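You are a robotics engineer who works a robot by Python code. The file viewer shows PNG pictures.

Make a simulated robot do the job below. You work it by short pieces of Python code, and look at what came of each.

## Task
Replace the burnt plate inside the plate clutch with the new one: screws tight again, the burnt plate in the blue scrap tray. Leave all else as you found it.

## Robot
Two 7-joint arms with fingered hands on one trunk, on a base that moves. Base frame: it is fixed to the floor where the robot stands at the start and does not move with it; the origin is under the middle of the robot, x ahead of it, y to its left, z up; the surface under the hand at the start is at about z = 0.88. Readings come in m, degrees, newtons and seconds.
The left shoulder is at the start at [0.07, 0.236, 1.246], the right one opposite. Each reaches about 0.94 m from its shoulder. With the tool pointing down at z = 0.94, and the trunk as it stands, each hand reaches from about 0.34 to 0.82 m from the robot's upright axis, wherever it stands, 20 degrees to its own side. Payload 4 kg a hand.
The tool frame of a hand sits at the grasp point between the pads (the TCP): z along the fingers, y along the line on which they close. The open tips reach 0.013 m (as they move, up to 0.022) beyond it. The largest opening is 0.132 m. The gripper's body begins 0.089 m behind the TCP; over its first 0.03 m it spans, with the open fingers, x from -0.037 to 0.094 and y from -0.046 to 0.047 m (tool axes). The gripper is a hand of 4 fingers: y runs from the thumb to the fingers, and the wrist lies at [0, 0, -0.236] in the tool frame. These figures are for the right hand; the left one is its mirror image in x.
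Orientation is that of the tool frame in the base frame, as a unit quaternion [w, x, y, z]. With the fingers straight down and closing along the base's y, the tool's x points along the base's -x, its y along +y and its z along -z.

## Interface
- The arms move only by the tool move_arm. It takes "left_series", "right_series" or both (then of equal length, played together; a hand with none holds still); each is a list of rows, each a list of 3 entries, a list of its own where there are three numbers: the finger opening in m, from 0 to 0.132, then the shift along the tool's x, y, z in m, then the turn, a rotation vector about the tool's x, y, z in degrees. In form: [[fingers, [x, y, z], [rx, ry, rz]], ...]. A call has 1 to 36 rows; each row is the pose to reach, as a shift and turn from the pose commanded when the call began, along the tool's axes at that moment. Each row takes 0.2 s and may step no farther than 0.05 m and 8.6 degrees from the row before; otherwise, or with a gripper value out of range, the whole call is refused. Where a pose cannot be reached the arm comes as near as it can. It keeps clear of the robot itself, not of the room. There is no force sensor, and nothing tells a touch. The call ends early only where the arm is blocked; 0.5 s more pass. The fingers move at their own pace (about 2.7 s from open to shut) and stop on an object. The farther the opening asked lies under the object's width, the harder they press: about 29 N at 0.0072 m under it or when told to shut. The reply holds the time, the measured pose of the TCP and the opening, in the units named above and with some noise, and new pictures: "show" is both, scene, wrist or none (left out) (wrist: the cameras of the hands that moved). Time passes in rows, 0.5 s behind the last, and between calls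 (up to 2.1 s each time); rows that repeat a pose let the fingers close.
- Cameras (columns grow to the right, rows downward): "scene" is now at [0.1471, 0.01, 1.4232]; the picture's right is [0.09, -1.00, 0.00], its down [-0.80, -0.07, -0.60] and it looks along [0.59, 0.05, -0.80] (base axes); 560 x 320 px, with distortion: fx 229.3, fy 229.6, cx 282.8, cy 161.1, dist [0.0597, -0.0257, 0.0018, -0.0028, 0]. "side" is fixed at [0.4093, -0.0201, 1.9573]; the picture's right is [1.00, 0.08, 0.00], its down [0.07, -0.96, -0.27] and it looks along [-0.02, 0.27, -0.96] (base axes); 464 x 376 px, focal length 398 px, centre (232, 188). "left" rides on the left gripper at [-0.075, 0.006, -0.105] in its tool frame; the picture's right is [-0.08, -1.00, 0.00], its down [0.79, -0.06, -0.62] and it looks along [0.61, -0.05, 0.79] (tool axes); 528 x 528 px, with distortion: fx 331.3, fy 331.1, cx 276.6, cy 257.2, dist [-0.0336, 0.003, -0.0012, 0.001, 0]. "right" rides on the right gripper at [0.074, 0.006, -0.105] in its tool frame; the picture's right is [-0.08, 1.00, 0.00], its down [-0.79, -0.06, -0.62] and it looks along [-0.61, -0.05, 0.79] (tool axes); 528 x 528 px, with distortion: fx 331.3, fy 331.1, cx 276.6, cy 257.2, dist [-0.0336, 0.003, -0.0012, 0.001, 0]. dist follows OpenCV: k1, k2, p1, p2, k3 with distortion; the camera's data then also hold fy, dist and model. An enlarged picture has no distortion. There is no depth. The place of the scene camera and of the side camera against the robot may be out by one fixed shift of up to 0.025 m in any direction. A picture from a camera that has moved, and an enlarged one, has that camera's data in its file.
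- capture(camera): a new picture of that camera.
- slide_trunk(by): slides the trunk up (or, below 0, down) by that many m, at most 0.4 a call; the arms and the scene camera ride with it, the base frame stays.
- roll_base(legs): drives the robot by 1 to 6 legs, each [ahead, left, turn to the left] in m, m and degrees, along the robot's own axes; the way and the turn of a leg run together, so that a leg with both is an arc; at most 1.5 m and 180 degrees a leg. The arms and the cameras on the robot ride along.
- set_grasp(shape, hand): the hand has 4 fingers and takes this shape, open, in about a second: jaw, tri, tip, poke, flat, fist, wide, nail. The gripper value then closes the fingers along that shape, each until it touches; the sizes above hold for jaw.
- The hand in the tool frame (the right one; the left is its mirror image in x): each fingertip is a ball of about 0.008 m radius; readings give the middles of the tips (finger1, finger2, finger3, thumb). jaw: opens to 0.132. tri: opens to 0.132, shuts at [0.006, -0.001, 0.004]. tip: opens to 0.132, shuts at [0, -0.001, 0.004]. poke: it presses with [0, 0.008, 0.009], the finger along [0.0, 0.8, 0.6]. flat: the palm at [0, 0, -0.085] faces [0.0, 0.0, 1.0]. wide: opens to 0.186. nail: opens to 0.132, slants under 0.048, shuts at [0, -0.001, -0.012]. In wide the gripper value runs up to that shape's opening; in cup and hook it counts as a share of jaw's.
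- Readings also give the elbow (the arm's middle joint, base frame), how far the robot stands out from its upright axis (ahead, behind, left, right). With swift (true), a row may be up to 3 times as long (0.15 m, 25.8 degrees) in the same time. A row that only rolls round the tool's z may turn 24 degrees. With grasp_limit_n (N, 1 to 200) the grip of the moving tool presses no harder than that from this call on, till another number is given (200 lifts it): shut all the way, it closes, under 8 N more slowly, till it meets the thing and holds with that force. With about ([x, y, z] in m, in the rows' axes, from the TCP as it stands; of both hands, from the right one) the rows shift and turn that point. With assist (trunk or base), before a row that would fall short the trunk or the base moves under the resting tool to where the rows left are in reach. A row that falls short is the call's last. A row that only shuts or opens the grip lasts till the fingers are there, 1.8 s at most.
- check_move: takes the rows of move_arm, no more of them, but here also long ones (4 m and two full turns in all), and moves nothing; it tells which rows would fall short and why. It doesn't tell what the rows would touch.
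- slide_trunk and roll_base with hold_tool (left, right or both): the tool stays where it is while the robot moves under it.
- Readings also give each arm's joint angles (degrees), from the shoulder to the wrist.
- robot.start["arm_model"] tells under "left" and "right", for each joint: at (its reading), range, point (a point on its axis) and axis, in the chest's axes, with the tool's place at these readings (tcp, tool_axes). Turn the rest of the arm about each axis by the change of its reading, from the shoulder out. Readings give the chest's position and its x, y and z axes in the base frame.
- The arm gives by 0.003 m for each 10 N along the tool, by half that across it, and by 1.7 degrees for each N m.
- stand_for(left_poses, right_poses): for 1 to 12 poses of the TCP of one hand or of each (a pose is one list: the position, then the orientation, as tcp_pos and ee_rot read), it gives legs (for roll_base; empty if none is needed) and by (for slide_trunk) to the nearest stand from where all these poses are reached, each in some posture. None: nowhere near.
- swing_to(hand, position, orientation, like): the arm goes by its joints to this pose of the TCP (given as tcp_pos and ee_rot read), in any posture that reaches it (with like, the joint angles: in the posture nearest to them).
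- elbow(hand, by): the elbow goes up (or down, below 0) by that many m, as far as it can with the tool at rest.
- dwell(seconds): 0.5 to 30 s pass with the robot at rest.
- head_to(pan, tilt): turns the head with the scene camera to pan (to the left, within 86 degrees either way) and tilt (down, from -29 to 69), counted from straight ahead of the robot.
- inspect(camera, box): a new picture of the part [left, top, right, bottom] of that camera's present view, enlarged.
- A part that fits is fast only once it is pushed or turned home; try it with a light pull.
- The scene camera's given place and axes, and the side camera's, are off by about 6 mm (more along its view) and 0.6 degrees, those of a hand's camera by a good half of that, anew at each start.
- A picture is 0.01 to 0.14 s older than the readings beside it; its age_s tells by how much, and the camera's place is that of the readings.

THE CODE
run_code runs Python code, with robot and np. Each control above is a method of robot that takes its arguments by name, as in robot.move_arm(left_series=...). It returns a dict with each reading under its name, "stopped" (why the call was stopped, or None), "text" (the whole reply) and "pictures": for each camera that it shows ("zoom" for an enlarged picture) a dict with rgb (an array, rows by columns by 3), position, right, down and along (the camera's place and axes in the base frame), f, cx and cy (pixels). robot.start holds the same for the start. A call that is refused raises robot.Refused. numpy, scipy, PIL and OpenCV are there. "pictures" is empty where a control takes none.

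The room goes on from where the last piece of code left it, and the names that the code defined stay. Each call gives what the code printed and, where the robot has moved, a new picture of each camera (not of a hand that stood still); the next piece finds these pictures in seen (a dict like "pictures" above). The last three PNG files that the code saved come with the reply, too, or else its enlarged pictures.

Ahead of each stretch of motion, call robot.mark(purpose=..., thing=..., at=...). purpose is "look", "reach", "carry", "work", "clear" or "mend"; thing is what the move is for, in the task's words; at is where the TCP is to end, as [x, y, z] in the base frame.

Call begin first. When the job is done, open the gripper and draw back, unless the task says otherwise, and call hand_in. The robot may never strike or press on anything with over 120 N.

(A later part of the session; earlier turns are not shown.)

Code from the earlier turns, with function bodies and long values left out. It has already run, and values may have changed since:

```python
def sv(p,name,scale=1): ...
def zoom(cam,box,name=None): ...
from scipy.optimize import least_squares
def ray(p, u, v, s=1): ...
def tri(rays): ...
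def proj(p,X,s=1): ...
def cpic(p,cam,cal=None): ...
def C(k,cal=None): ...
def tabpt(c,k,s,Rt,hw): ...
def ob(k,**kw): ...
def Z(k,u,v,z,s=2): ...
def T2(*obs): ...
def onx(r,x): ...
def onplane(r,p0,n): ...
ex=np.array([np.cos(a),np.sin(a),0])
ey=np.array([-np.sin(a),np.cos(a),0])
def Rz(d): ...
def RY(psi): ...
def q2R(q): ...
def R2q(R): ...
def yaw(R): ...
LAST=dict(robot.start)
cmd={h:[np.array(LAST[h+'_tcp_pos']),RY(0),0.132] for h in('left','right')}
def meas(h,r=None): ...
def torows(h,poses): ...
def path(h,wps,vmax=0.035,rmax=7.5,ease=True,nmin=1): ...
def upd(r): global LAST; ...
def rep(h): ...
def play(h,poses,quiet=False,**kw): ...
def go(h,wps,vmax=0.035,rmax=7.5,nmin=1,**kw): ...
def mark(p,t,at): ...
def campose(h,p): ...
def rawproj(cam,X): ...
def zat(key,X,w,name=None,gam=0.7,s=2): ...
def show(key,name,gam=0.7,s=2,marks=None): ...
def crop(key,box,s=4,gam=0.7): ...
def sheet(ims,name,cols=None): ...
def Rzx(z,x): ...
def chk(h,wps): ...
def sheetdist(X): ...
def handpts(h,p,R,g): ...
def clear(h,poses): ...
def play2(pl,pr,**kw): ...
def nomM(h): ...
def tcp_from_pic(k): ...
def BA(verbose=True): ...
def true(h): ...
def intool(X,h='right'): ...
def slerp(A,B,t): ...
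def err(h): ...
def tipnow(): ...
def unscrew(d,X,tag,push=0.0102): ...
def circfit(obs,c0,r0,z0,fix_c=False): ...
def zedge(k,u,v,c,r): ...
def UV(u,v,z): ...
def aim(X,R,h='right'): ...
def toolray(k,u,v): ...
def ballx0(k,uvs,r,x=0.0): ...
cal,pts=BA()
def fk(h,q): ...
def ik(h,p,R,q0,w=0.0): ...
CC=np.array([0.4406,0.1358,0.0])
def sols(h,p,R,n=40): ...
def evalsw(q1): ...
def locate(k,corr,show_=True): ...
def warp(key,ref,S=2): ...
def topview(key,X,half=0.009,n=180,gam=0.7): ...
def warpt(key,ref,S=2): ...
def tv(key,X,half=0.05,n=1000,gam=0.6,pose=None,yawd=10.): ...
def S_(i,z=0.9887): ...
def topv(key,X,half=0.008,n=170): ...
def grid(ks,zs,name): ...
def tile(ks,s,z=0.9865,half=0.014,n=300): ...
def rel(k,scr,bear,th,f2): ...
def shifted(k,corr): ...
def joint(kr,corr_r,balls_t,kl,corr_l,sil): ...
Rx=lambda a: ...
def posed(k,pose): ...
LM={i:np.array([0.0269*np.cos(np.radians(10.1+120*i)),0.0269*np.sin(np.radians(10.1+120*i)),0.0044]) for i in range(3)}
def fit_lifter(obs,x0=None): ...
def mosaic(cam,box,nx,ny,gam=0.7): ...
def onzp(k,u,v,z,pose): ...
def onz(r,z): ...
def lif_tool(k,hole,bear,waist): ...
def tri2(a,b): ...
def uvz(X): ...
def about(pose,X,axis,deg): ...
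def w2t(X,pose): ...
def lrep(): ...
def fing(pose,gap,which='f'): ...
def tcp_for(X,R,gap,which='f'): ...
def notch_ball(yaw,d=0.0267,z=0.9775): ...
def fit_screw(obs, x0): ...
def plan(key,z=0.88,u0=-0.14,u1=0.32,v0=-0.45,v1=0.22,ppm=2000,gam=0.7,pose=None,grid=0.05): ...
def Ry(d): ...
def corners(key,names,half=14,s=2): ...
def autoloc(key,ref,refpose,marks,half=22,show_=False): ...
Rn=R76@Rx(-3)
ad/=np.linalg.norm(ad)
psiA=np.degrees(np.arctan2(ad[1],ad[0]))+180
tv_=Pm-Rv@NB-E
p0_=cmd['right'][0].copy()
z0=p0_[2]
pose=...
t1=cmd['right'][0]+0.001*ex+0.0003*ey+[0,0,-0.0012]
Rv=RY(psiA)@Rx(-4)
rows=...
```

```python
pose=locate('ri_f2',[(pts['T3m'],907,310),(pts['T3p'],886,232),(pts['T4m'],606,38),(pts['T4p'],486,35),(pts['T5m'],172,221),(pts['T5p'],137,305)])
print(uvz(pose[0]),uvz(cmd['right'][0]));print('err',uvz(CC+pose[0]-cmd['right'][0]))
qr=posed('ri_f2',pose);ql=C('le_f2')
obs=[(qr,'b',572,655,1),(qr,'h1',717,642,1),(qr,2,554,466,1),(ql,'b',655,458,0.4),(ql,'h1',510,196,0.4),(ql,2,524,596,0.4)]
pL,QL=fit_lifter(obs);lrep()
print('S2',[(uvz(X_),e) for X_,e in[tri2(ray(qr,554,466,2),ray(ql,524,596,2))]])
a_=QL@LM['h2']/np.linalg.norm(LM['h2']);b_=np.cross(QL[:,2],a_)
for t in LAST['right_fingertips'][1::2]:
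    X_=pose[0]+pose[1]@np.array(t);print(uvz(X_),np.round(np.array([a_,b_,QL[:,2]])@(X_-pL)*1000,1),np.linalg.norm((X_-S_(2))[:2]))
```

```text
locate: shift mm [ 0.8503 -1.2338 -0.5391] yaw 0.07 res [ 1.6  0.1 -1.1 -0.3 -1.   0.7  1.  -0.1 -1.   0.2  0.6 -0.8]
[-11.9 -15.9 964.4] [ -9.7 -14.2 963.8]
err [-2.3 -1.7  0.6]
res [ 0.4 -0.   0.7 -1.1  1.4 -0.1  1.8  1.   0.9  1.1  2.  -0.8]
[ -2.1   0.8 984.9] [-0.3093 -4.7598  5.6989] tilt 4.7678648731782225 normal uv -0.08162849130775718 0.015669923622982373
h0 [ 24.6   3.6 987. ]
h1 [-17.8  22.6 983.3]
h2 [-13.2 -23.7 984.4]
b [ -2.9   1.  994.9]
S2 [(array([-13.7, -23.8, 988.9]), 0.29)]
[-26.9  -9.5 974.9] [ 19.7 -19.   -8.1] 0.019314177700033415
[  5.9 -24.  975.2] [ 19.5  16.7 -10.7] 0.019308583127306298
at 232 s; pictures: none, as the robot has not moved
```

```python
t2=cmd['right'][0].copy();sh=ad*0.0045+Rv@np.array([0,-0.0005,0])
rows=[(t2+[0,0,-0.002],Rv,0.017),(t2+sh*0.4+[0,0,-0.003],Rv,0.017),(t2+sh*0.8+[0,0,-0.003],Rv,0.0138),(t2+sh+[0,0,-0.003],Rv,0.0138)]+[(t2+sh+[0,0,dz],Rv,0.0138) for dz in(-0.0015,0,0.001,0.002,0.003)]
play('right',rows)
zat('le_f3',S_(2,0.98),70,'le.png');zat('ri_f3',np.array([*CC[:2],0.97]),380,'ri.png')
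```

```text
right t 234.1 pos [0.4322 0.1167 0.967 ] yaw 77.0 err mm [-0.8333  1.0282  0.2036] rot err [ 0.04  0.07 -0.25] gap 0.0123 stopped None
   tips [[0.0232, 0.0992, -0.009], [-0.0006, 0.0139, -0.0114], [-0.0235, 0.0987, -0.0098], [0.0004, -0.0153, -0.0118]] j [121.1, 12.3, -121.1, 110.9, -54.7, 23.2, 38.2] chest [0.0042, 0.0025, 1.2443]
at 234 s; pictures: scene, right, side, le.png, ri.png
```

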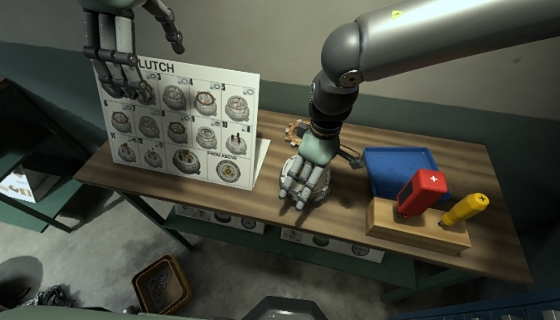

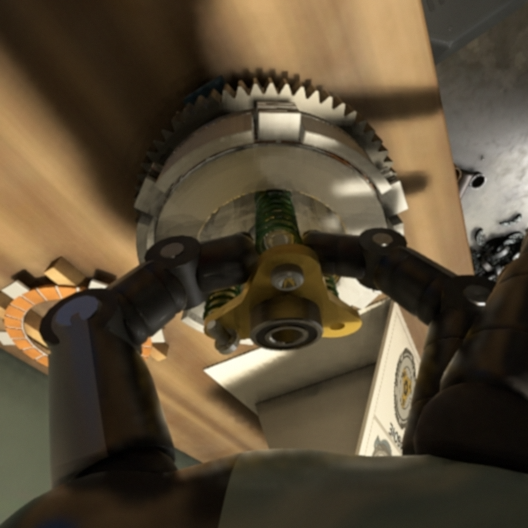

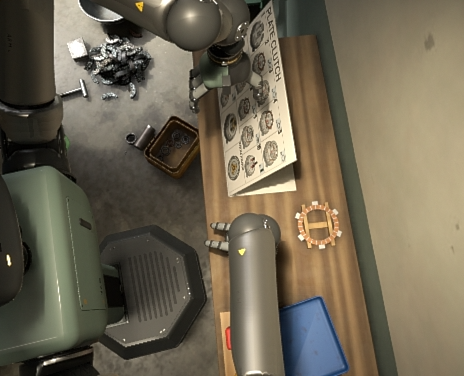

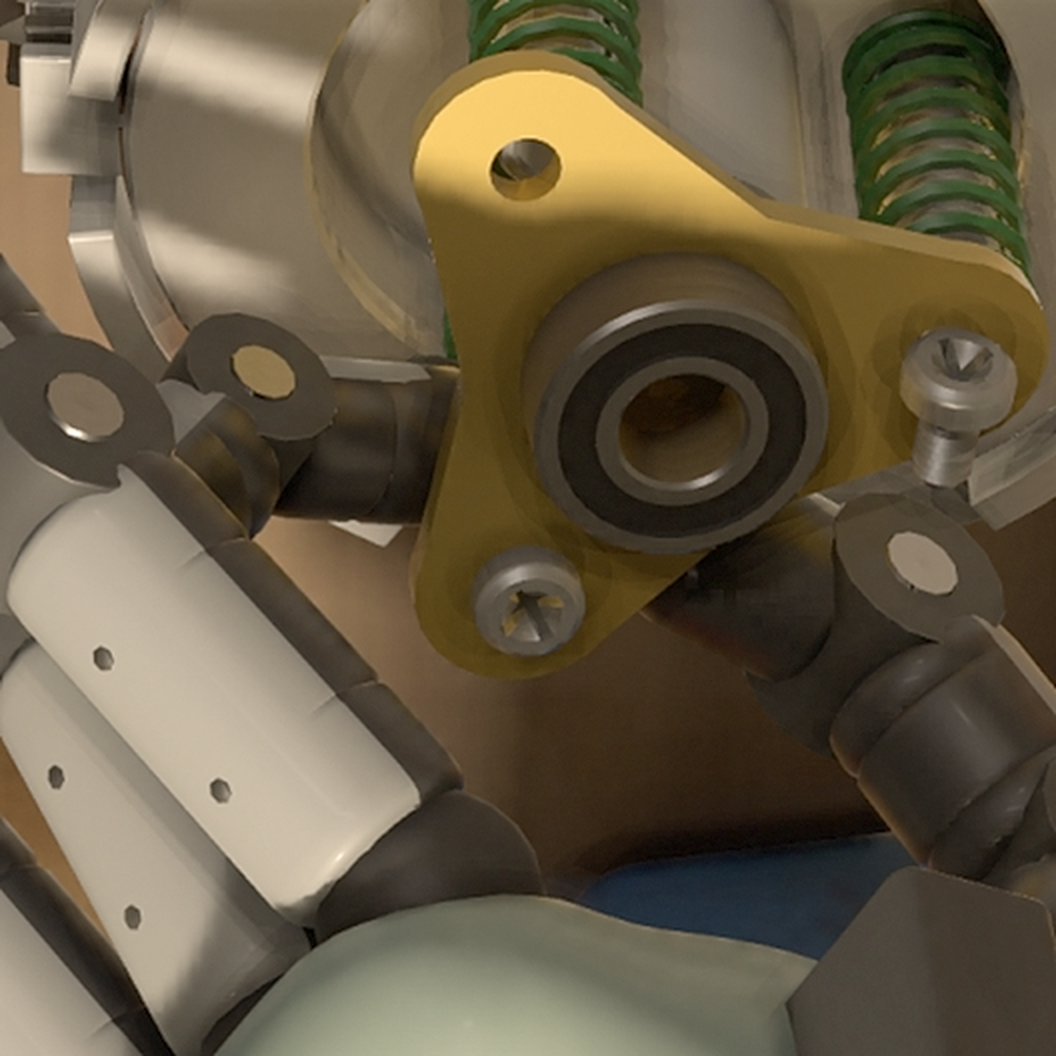

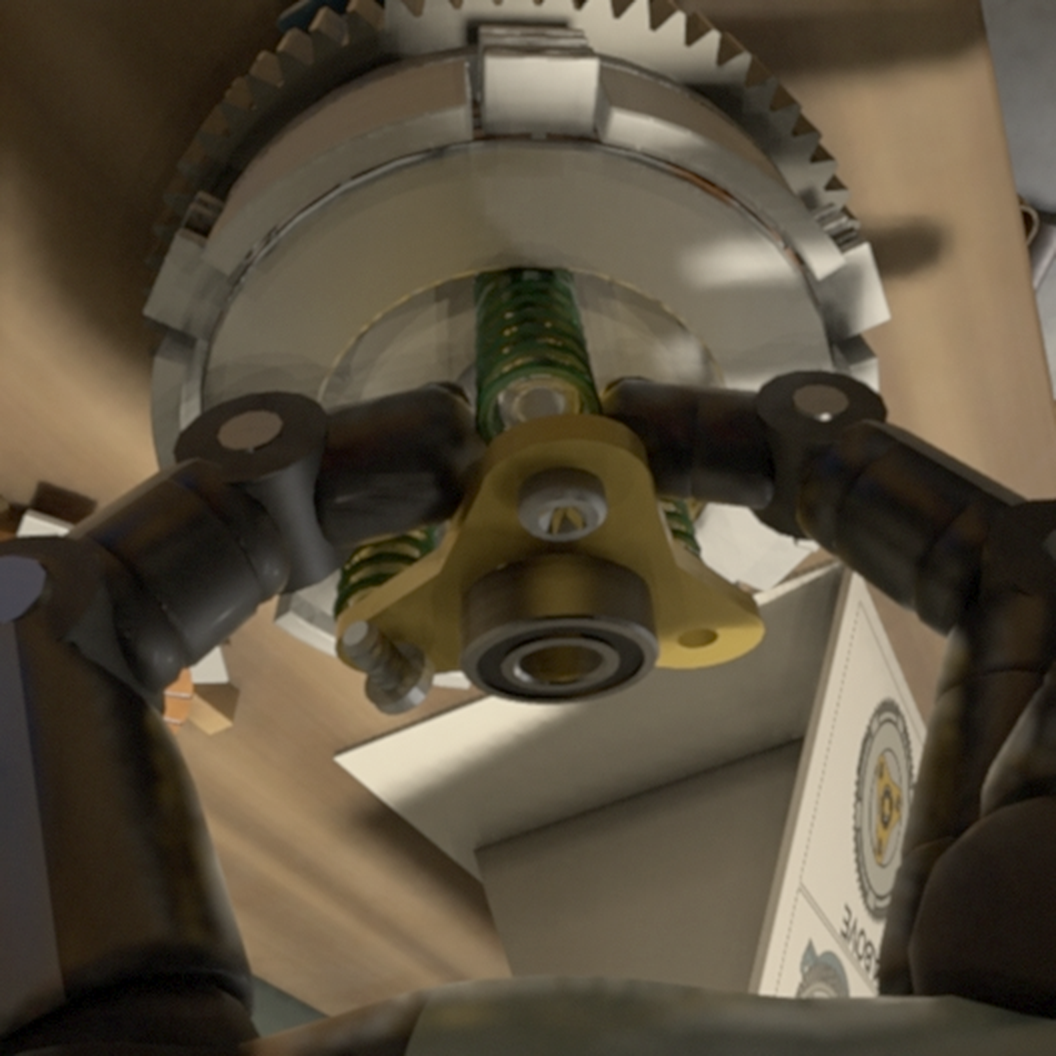

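```python
pose=locate('ri_f3',[(pts['T3m'],890,319),(pts['T3p'],869,242),(pts['T4m'],598,55),(pts['T4p'],483,54),(pts['T5m'],179,234),(pts['T5p'],144,315),(S_(2,0.9753),538,405)])
print(uvz(pose[0]),uvz(cmd['right'][0]));print('err',uvz(CC+pose[0]-cmd['right'][0]))
qr=posed('ri_f3',pose);ql=C('le_f3')
obs=[(qr,'b',559,664,1),(qr,'h1',698,638,1),(qr,2,565,521,1),(ql,'b',682,424,0.4),(ql,'h1',526,169,0.4),(ql,2,530,614,0.4)]
pL,QL=fit_lifter(obs);lrep()
print('S2 tip',uvz(pL+QL@(LM['h2']+[0,0,-0.012])))
a_=QL@LM['h2']/np.linalg.norm(LM['h2']);b_=np.cross(QL[:,2],a_)
for t in LAST['right_fingertips'][1::2]:
    X_=pose[0]+pose[1]@np.array(t);print(uvz(X_),np.round(np.array([a_,b_,QL[:,2]])@(X_-pL)*1000,1),np.linalg.norm((X_-S_(2))[:2]))
```

```text
locate: shift mm [-0.1235 -1.3331 -0.1743] yaw -0.01 res [ 0.  -3.1 -2.2 -1.2 -1.2  2.6  0.3  0.4 -2.  -1.3 -0.6 -2.8  5.1  4.1]
[-12.1 -19.9 967. ] [-10.9 -18.5 966.8]
err [-1.1 -1.4  0.2]
res [ 0.9 -0.7  1.  -0.6  1.1 -0.2  2.3  1.7  1.   0.1  2.  -0.4]
[ -1.8   2.2 983.9] [-12.6244   5.5284   2.3618] tilt 13.780787867502848 normal uv 0.12785768715025775 0.2009859989614728
h0 [ 24.9   3.  980.2]
h1 [-16.4  24.6 981.2]
h2 [-13.8 -21.  990.3]
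b [ -0.5   4.2 993.6]
S2 tip [-15.4 -23.4 978.6]
[-23.9 -14.3 979.3] [ 23.  -11.8 -10.6] 0.013838553009301991
[  2.6 -26.6 977.7] [ 21.4  17.4 -11.2] 0.016316197769541164
at 234 s; pictures: none, as the robot has not moved
```

```python
t3=cmd['right'][0].copy();dd=a_.copy();dd[2]=0;dd/=np.linalg.norm(dd)
sh=-dd*0.0072
mark('carry','lifter plate: set it beside the bores',t3+sh)
play('right',[(t3+sh*t,Rv,0.0138) for t in(0.15,0.4,0.65,0.88,1.0)])
zat('le_f4',S_(2,0.98),70,'le.png');zat('ri_f4',np.array([*CC[:2],0.97]),380,'ri.png')
```

```text
right t 235.3 pos [0.4329 0.1228 0.9665] yaw 77.0 err mm [-2.2944  0.2602 -0.2964] rot err [ 0.04  0.07 -0.25] gap 0.0124 stopped None
   tips [[0.0226, 0.0999, -0.0102], [-0.0006, 0.0139, -0.0114], [-0.0227, 0.1009, -0.0108], [0.0004, -0.0153, -0.0118]] j [120.7, 11.4, -121.0, 109.7, -54.8, 23.6, 38.0] chest [0.0041, 0.0023, 1.2443]
at 235 s; pictures: scene, right, side, le.png, ri.png
```

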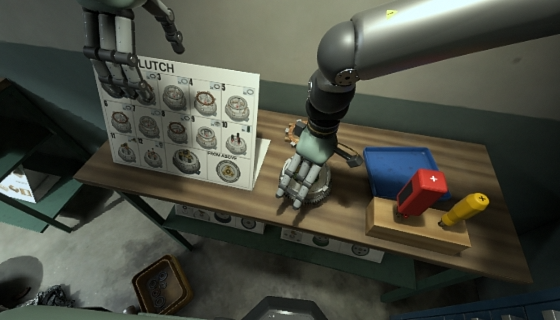

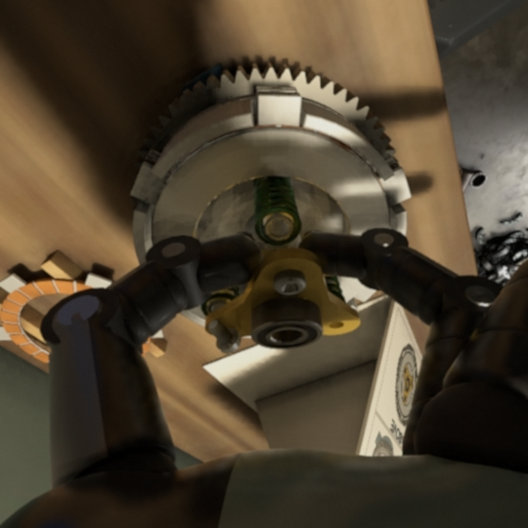

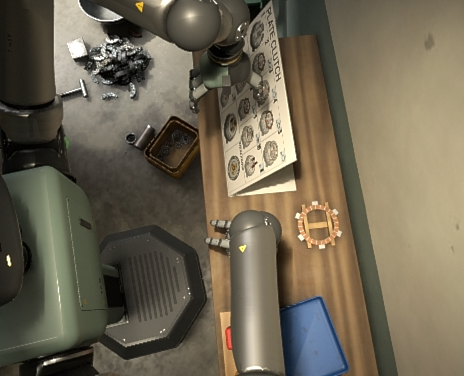

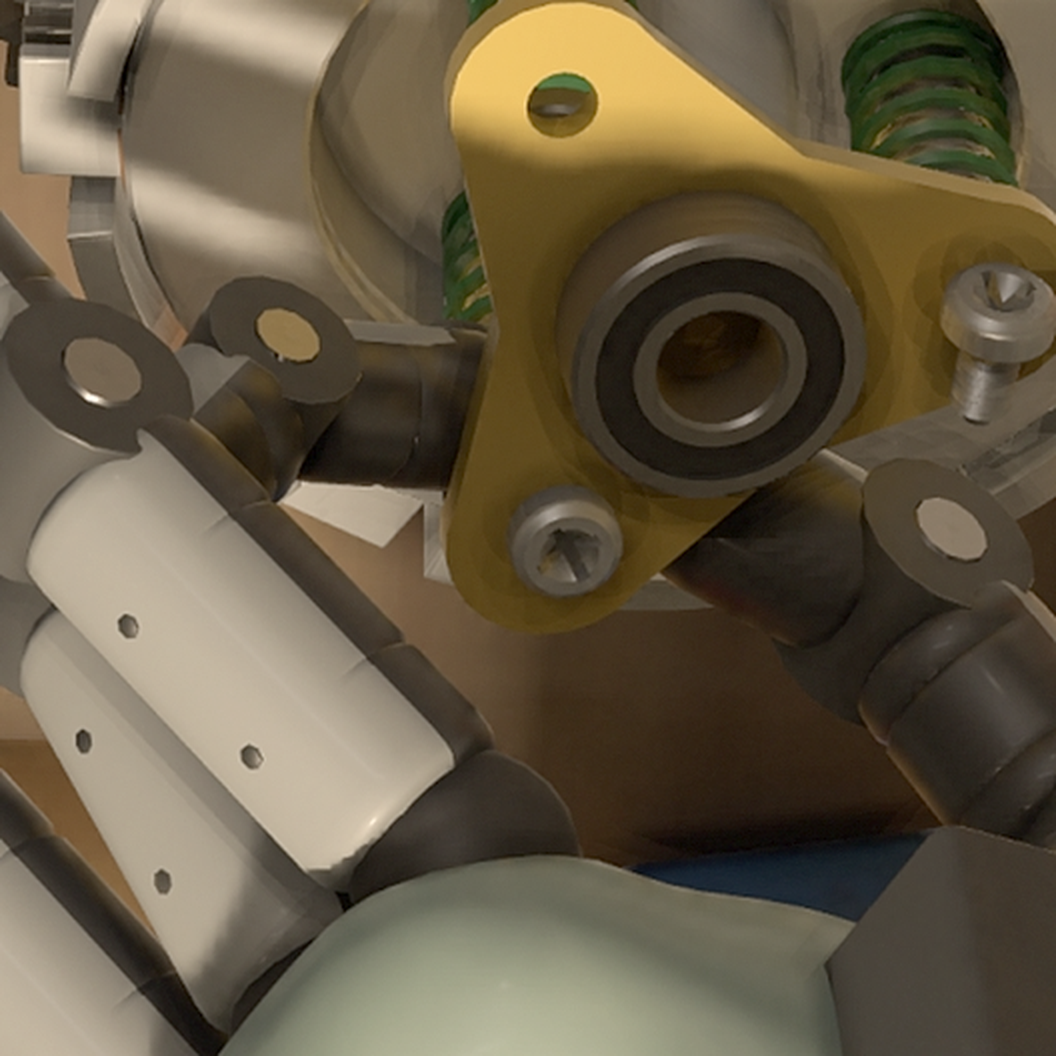

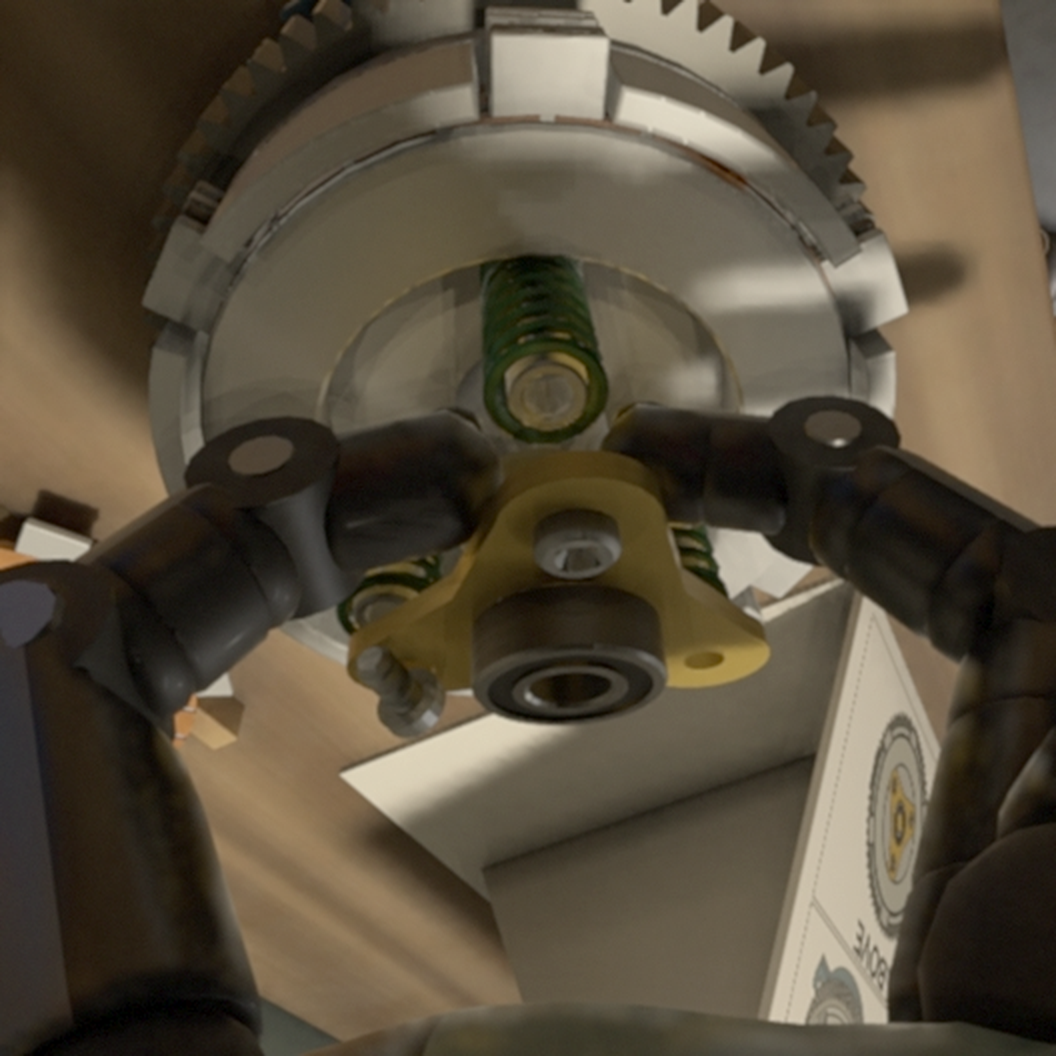

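```python
pose=locate('ri_f4',[(pts['T3m'],908,309),(pts['T3p'],886,231),(pts['T4m'],610,37),(pts['T4p'],491,33),(pts['T5m'],177,220),(pts['T5p'],142,302),(S_(2,0.9753),546,394)])
print(uvz(pose[0]),uvz(cmd['right'][0]));print('err',uvz(CC+pose[0]-cmd['right'][0]))
qr=posed('ri_f4',pose);ql=C('le_f4')
obs=[(qr,'b',569,690,1),(qr,'h1',704,660,1),(qr,2,579,560,1),(ql,'b',718,368,0.4),(ql,'h1',563,104,0.4),(ql,2,566,553,0.4)]
pL,QL=fit_lifter(obs);lrep()
print('S2 tip',uvz(pL+QL@(LM['h2']+[0,0,-0.012])))
a_=QL@LM['h2']/np.linalg.norm(LM['h2']);b_=np.cross(QL[:,2],a_)
for t in LAST['right_fingertips'][1::2]:
    X_=pose[0]+pose[1]@np.array(t);print(uvz(X_),np.round(np.array([a_,b_,QL[:,2]])@(X_-pL)*1000,1),np.linalg.norm((X_-S_(2))[:2]),np.linalg.norm((X_-CC)[:2]))
```

```text
locate: shift mm [ 1.0648 -1.8622  1.0285] yaw 0.14 res [-1.4  0.6 -2.5 -0.4 -2.3 -1.2  0.  -1.1 -0.7 -1.3  0.1  0.3  6.   3.1]
[ -9.4 -14.9 967.4] [ -7.6 -12.1 966.8]
err [-1.8 -2.8  0.6]
res [ 1.5  0.2  1.1 -0.3  1.3 -1.7  3.7 -1.1  1.4 -0.6  2.   3.5]
[  1.2   8.9 982.9] [-15.3194   5.9136   1.8007] tilt 16.42053310945226 normal uv 0.14220097511420518 0.24431500370397394
h0 [ 27.8   9.3 978.9]
h1 [-13.3  31.3 979.4]
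h2 [-11.  -13.9 990.5]
b [  2.6  11.3 992.5]
S2 tip [-12.7 -16.8 979. ]
[-21.2  -9.2 979.7] [ 24.6 -11.1 -10.7] 0.016109481912753725 0.023166682930209667
[  5.2 -21.5 978.1] [ 22.5  18.  -11.5] 0.018725019023844013 0.022135118497241063
at 235 s; pictures: none, as the robot has not moved
```

```python
t4=cmd['right'][0].copy()
rows=[(t4+dd*0.0012*t+[0,0,-0.013*t],Rv,0.017) for t in(0.08,0.22,0.38,0.54,0.7,0.86,1.0)]
t5=rows[-1][0]
rows+=[(t5,Rv,0.024),(t5,Rv,0.032),(t5+[0,0,0.002],Rv,0.04),(t5+[0,0,0.005],Rv,0.04)]
play('right',rows)
zat('le_f5',np.array([*CC[:2],0.98]),90,'le.png');zat('ri_f5',np.array([*CC[:2],0.97]),380,'ri.png')
```

```text
right t 238.6 pos [0.4335 0.1197 0.959 ] yaw 77.0 err mm [-1.3343 -1.6951  0.2036] rot err [ 0.04  0.07 -0.25] gap 0.0375 stopped None
   tips [[0.0233, 0.101, -0.0117], [-0.0006, 0.0283, -0.0097], [-0.0227, 0.1009, -0.0108], [-0.0002, -0.0299, -0.0128]] j [119.8, 11.4, -121.2, 109.9, -54.6, 22.4, 38.0] chest [0.0041, 0.0023, 1.2443]
at 239 s; pictures: scene, right, side, le.png, ri.png
```

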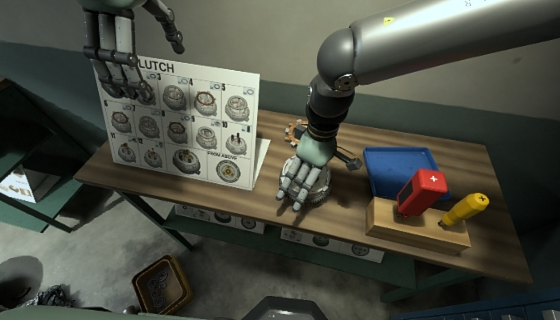

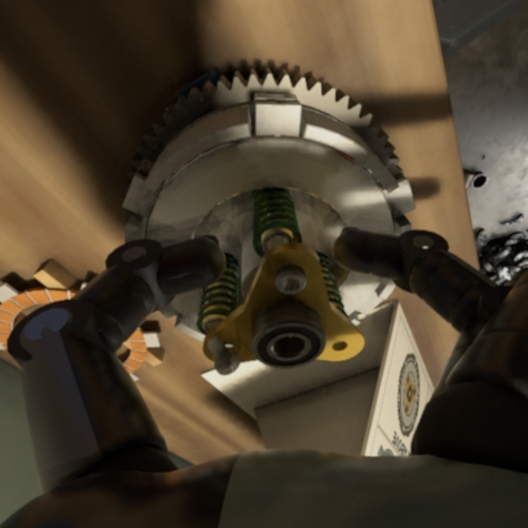

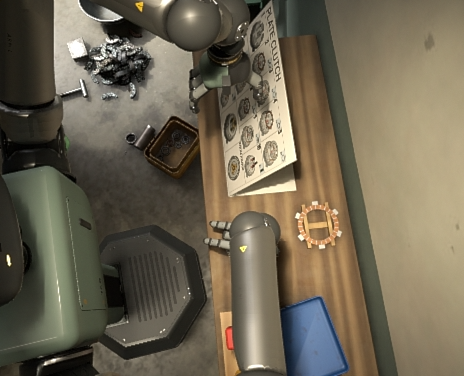

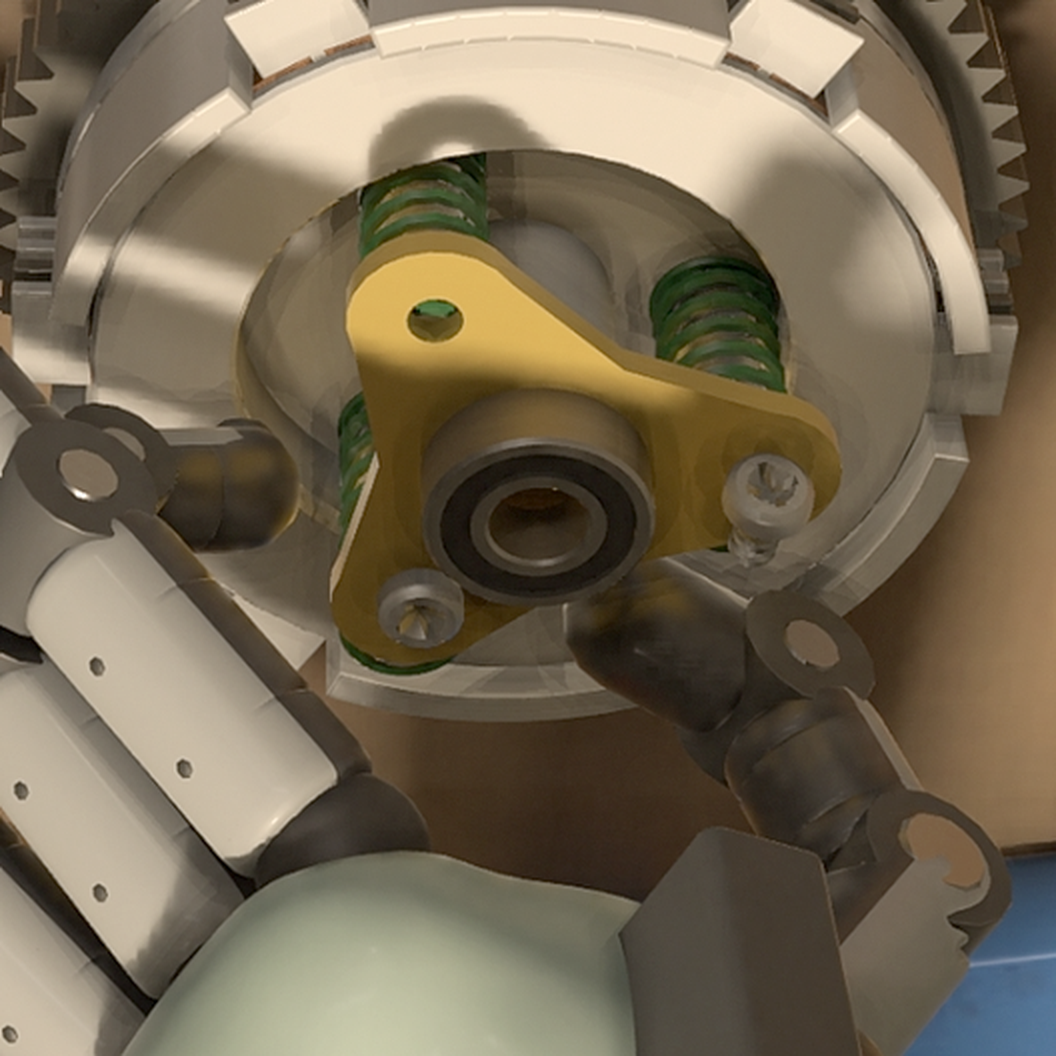

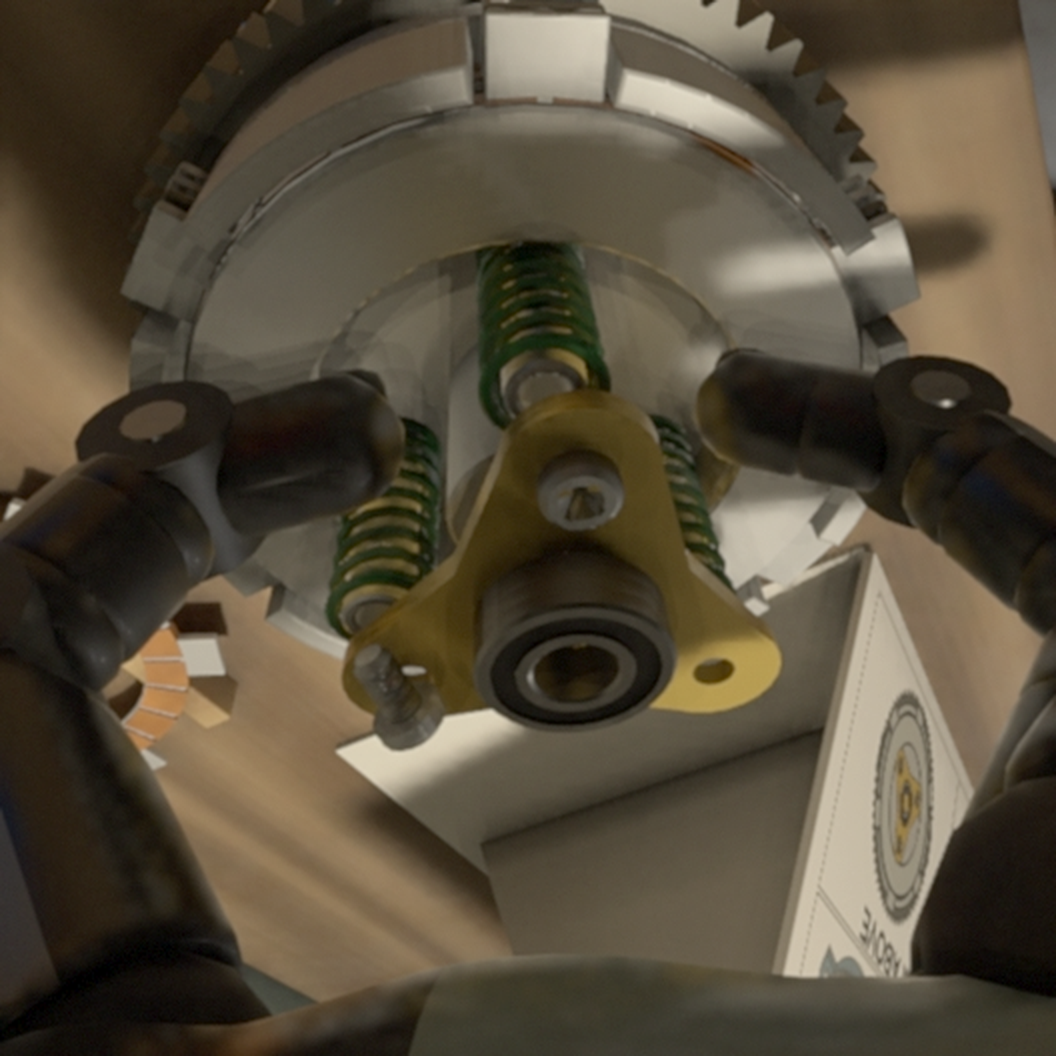

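```python
pose=locate('ri_f5',[(pts['T3m'],920,296),(pts['T3p'],899,217),(pts['T4m'],611,15),(pts['T4p'],487,12),(pts['T5m'],157,205),(pts['T5p'],121,292),(S_(2,0.9753),544,390)])
print(uvz(pose[0]),uvz(cmd['right'][0]));print('err',uvz(CC+pose[0]-cmd['right'][0]))
qr=posed('ri_f5',pose);ql=C('le_f5')
obs=[(qr,'b',574,670,1),(qr,'h1',713,670,1),(qr,2,582,504,1),(ql,'b',539,524,0.5),(ql,'h1',436,320,0.5),(ql,2,419,622,0.5)]
pL,QL=fit_lifter(obs);lrep()
print('S2',[(uvz(X_),e) for X_,e in[tri2(ray(qr,582,504,2),ray(ql,419,622,2))]],'b',[(uvz(X_),e) for X_,e in[tri2(ray(qr,574,670,2),ray(ql,539,524,2))]])
a_=QL@LM['h2']/np.linalg.norm(LM['h2']);b_=np.cross(QL[:,2],a_)
for t in LAST['right_fingertips'][1::2]:
    X_=pose[0]+pose[1]@np.array(t);print(uvz(X_),np.round(np.array([a_,b_,QL[:,2]])@(X_-pL)*1000,1),np.linalg.norm((X_-S_(2))[:2]),np.linalg.norm((X_-CC)[:2]))
print('arm az',np.degrees(np.arctan2(a_[1],a_[0])))
```

```text
locate: shift mm [ 0.609  -1.9649  1.387 ] yaw 0.16 res [-0.5  0.  -2.5 -1.5 -2.1  0.1 -1.  -1.  -0.7 -1.1  0.7 -2.5  5.7  5.3]
[-10.8 -15.3 958.9] [ -8.2 -13.2 958.8]
err [-2.6 -2.1  0.1]
res [-0.1  2.3  1.3 -0.5  1.5 -3.   3.4 -1.8  0.6 -1.1  1.3  3.4]
[  0.5  10.  979.6] [-0.9782  2.3702  0.9401] tilt 2.5641056271873883 normal uv 0.0436085543879889 0.009985314317954571
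h0 [ 27.4  10.5 978.4]
h1 [-13.3  33.1 980. ]
h2 [-12.5 -13.5 980.4]
b [  1.   10.1 989.6]
S2 [(array([-12.2, -12.8, 984.4]), 0.42)] b [(array([  0.4,   9.5, 989.7]), 0.24)]
[-35.9  -4.1 970.6] [ 29.7 -24.7 -10.7] 0.02963434084030017 0.03616611886474956
[ 17.6 -27.  969.6] [23.8 33.3 -9.6] 0.03125639474160605 0.032264226921767926
arm az -109.0142807097314
at 239 s; pictures: none, as the robot has not moved
```

```python
TC=np.array([0.630,0.013,0.905])
zat('sc_t1',TC,40,'sc.png');zat('le_t1',TC,70,'le.png');zat('si_t1',TC,70,'si.png')
```

```text
at 239 s; pictures: sc.png, le.png, si.png
```

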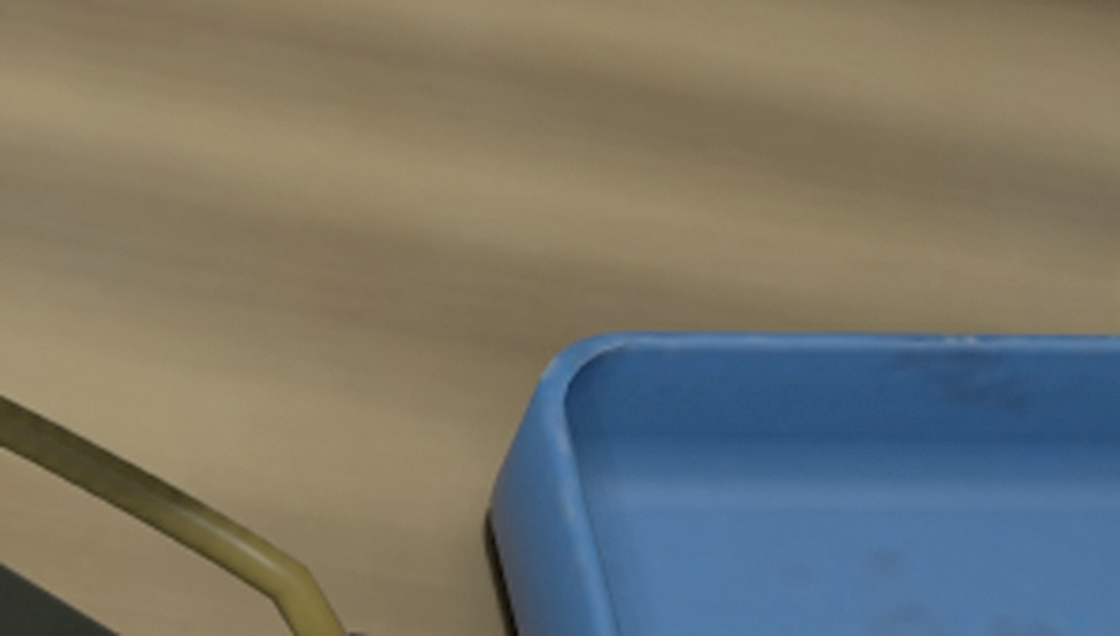

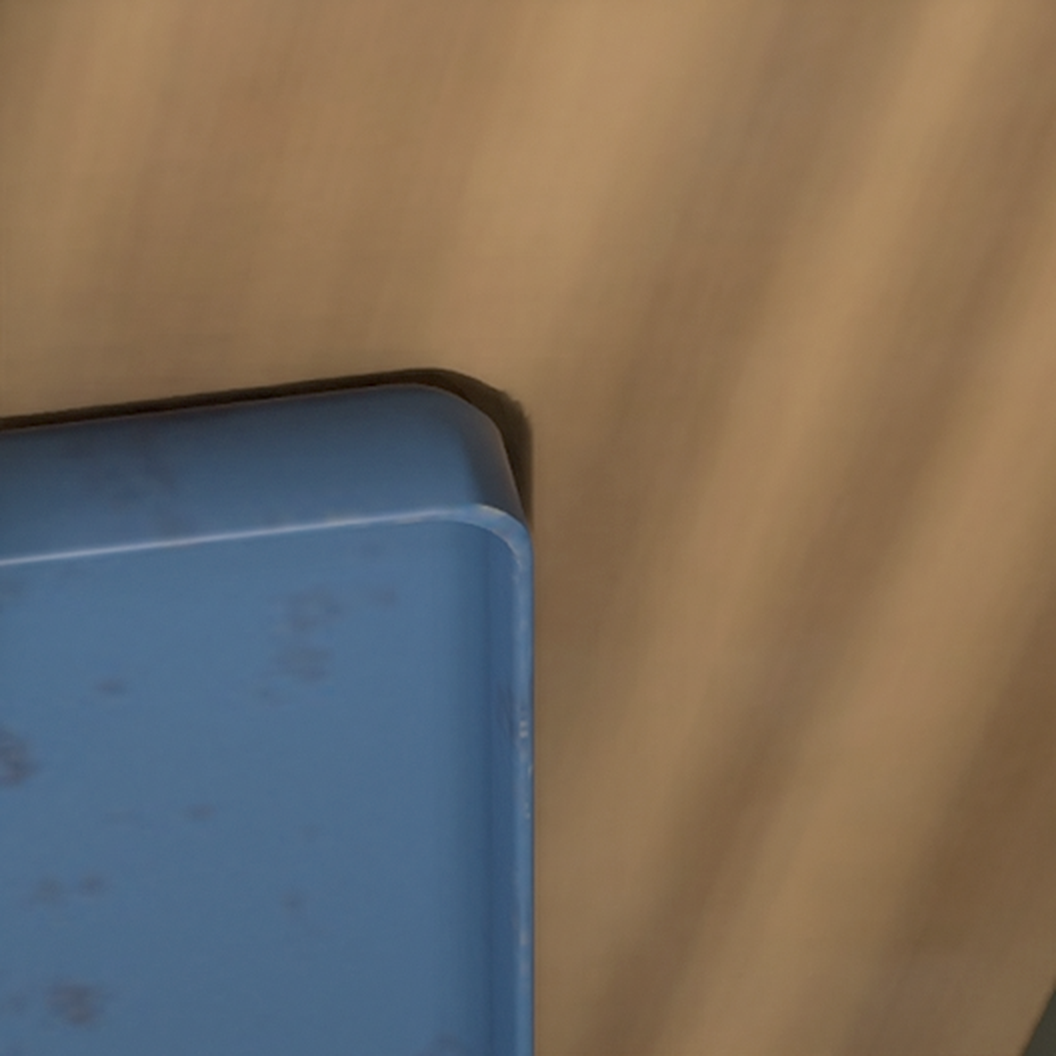

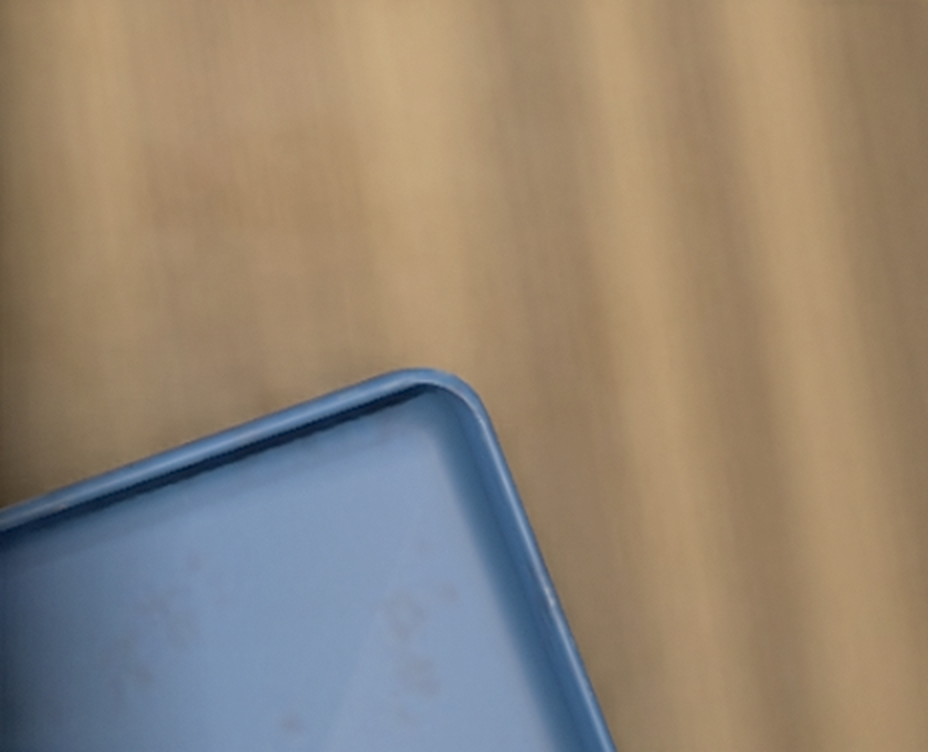

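```python
def fit_corner(obs,x0):
    def f(x):
        c=x[:3];dl=Rz(x[3])@np.array([-1,0,0]);df=Rz(x[3])@np.array([0,-1,0]);out=[]
        for q,wch,u,v,w in obs:
            o,d=ray(q,u,v,2);n=np.cross(d,dl if wch=='l' else df);out.append(w*1000*(o-c)@n/np.linalg.norm(n))
        return out
    s=least_squares(f,x0,x_scale=[.001]*3+[1]);print(np.round(s.fun,2));return s.x
qs,ql,qi=C('sc_t1'),C('le_t1'),C('si_t1')
cobs=[(ql,'l',0,562,1),(ql,'l',400,519,1),(ql,'f',525,620,1),(ql,'f',526,1040,1),(qs,'l',602,620,1),(qs,'l',571,490,1),(qs,'f',700,341,1),(qs,'f',1100,344,1),(qi,'l',40,512,.5),(qi,'l',350,397,.5),(qi,'f',500,450,.5),(qi,'f',600,735,.5)]
xc=fit_corner(cobs,[0.63,0.013,0.905,23]);print(xc,uvz(xc[:3]))
```

```text
[-0.3  -0.82 -0.39 -0.18  0.39  0.19  0.66  0.64 -0.03  0.41 -0.86 -0.04]
[ 0.629   0.0154  0.9026 23.0903] [ 164.6 -151.3  902.6]
at 239 s; pictures: none, as the robot has not moved
```

```python
def axis_closest(r_,c=None):
    c=CC if c is None else c
    o,d=r_;t=-((o-c)[:2]@d[:2])/(d[:2]@d[:2]);X_=o+t*d;return round(np.linalg.norm((X_-c)[:2])*1000,1),round(X_[2]*1000,1)
pose_f5=pose
zat('ri_f6',np.array([*CC[:2],0.965])+0.012*ex,120,'ri.png')
```

```text
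at 239 s; pictures: ri.png
```

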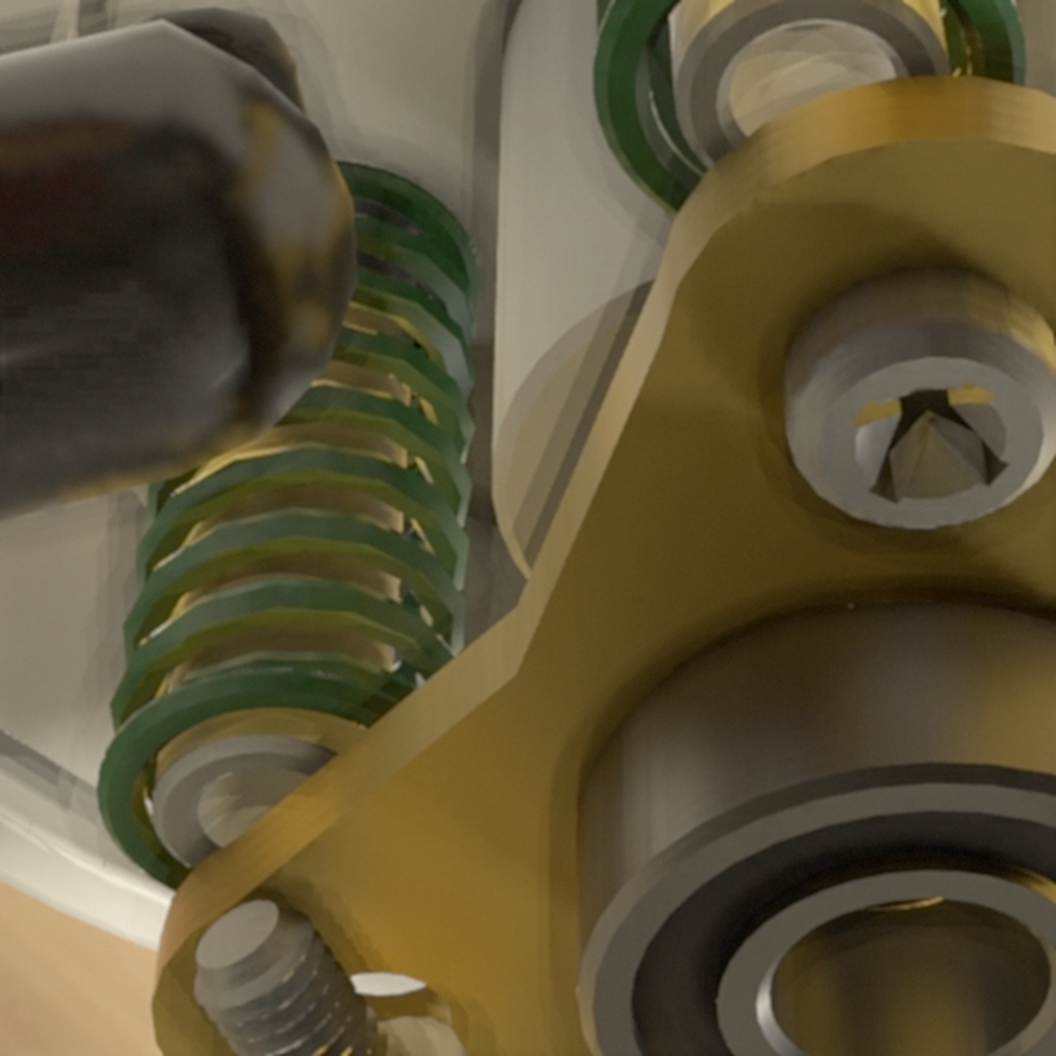

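```python
q=posed('ri_f6',pose_f5)
print('hub side',[axis_closest(ray(q,u,v,2)) for u,v in[(502,100),(497,300),(494,490)]])
for z in(0.966,0.968,0.970,0.972,0.975): print(z,[round(np.linalg.norm((onz(ray(q,u,v,2),z)-CC)[:2])*1000,1) for u,v in[(494,490),(520,385),(580,318),(650,283),(527,575)]])
print('spring0',[axis_closest(ray(q,u,v,2),S_(0)) for u,v in[(99,790),(478,270),(465,600),(150,490),(152,800)]])
print('spring2',[axis_closest(ray(q,u,v,2),S_(2)) for u,v in[(594,70),(1026,50),(672,80),(948,70)]])
```

```text
hub side [(np.float64(13.3), np.float64(938.6)), (np.float64(13.3), np.float64(955.5)), (np.float64(13.2), np.float64(969.0))]
0.966 [np.float64(13.5), np.float64(12.7), np.float64(12.3), np.float64(11.8), np.float64(14.2)]
0.968 [np.float64(13.2), np.float64(13.3), np.float64(13.4), np.float64(13.2), np.float64(13.2)]
0.97 [np.float64(13.2), np.float64(14.1), np.float64(14.7), np.float64(14.7), np.float64(12.4)]
0.972 [np.float64(13.5), np.float64(15.1), np.float64(16.0), np.float64(16.2), np.float64(11.9)]
0.975 [np.float64(14.3), np.float64(16.8), np.float64(18.1), np.float64(18.5), np.float64(11.7)]
spring0 [(np.float64(8.0), np.float64(975.6)), (np.float64(8.4), np.float64(935.3)), (np.float64(8.3), np.float64(961.8)), (np.float64(7.9), np.float64(955.6)), (np.float64(5.6), np.float64(975.7))]
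spring2 [(np.float64(8.9), np.float64(973.6)), (np.float64(7.8), np.float64(975.5)), (np.float64(5.9), np.float64(973.9)), (np.float64(4.8), np.float64(975.3))]
at 239 s; pictures: none, as the robot has not moved
```

```python
LC=UV(0.0005,0.0097,0.9793);psiL=11.0
Rl=RY(psiL)@Rx(-2.5);al=Rz(psiL)[:,0]
E=(-0.0020*ex-0.0012*ey+np.array([0,0,0.0004]))
pl_=LC+al*0.0136;pl_[2]=0.977;pl_=pl_-Rl@np.array([0,-0.0005,0.0045])-E;print(uvz(pl_))
mark('reach','lifter plate',pl_)
p0_=cmd['right'][0].copy()
go('right',[(np.array([p0_[0],p0_[1],0.998]),RY(psiA),0.046),(np.array([pl_[0],pl_[1],1.006]),Rl,0.075)],vmax=0.02,rmax=8)
r=robot.set_grasp(shape='tip',hand='right');upd(r);cmd['right'][2]=0.132
play('right',[(np.array([pl_[0],pl_[1],1.006+(pl_[2]-1.006)*t]),Rl,0.042) for t in(0.05,0.15,0.3,0.45,0.6,0.75,0.87,0.95,1,1)])
zat('le_g1',LC,90,'le.png');zat('ri_g1',np.array([*CC[:2],0.97]),380,'ri.png')
```

```text
[ 16.1  11.4 981.1]
right t 241.4 pos [0.4537 0.1512 1.0074] yaw 10.8 err mm [-0.7615  1.3388  1.4   ] rot err [ 0.04 -0.12 -0.21] gap 0.075 stopped None
   tips [[0.0233, 0.101, -0.0117], [0.0002, 0.0458, 0.0044], [-0.0227, 0.1009, -0.0108], [0.0, -0.0479, 0.0029]] j [118.5, 11.5, -111.8, 104.2, -65.1, 22.5, 100.3] chest [0.0038, 0.0025, 1.2462]
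right t 244.6 pos [0.4524 0.1488 0.982 ] yaw 10.9 err mm [-2.0615 -1.0612  0.8825] rot err [ 0.04 -0.12 -0.09] gap 0.0439 stopped None
   tips [[0.023, 0.103, -0.0136], [0.0004, 0.0279, 0.0054], [-0.0229, 0.0993, -0.0094], [0.0006, -0.0313, 0.0027]] j [115.9, 11.2, -112.9, 104.6, -64.1, 19.5, 100.5] chest [0.004, 0.0025, 1.2462]
at 245 s; pictures: scene, right, side, le.png, ri.png
```

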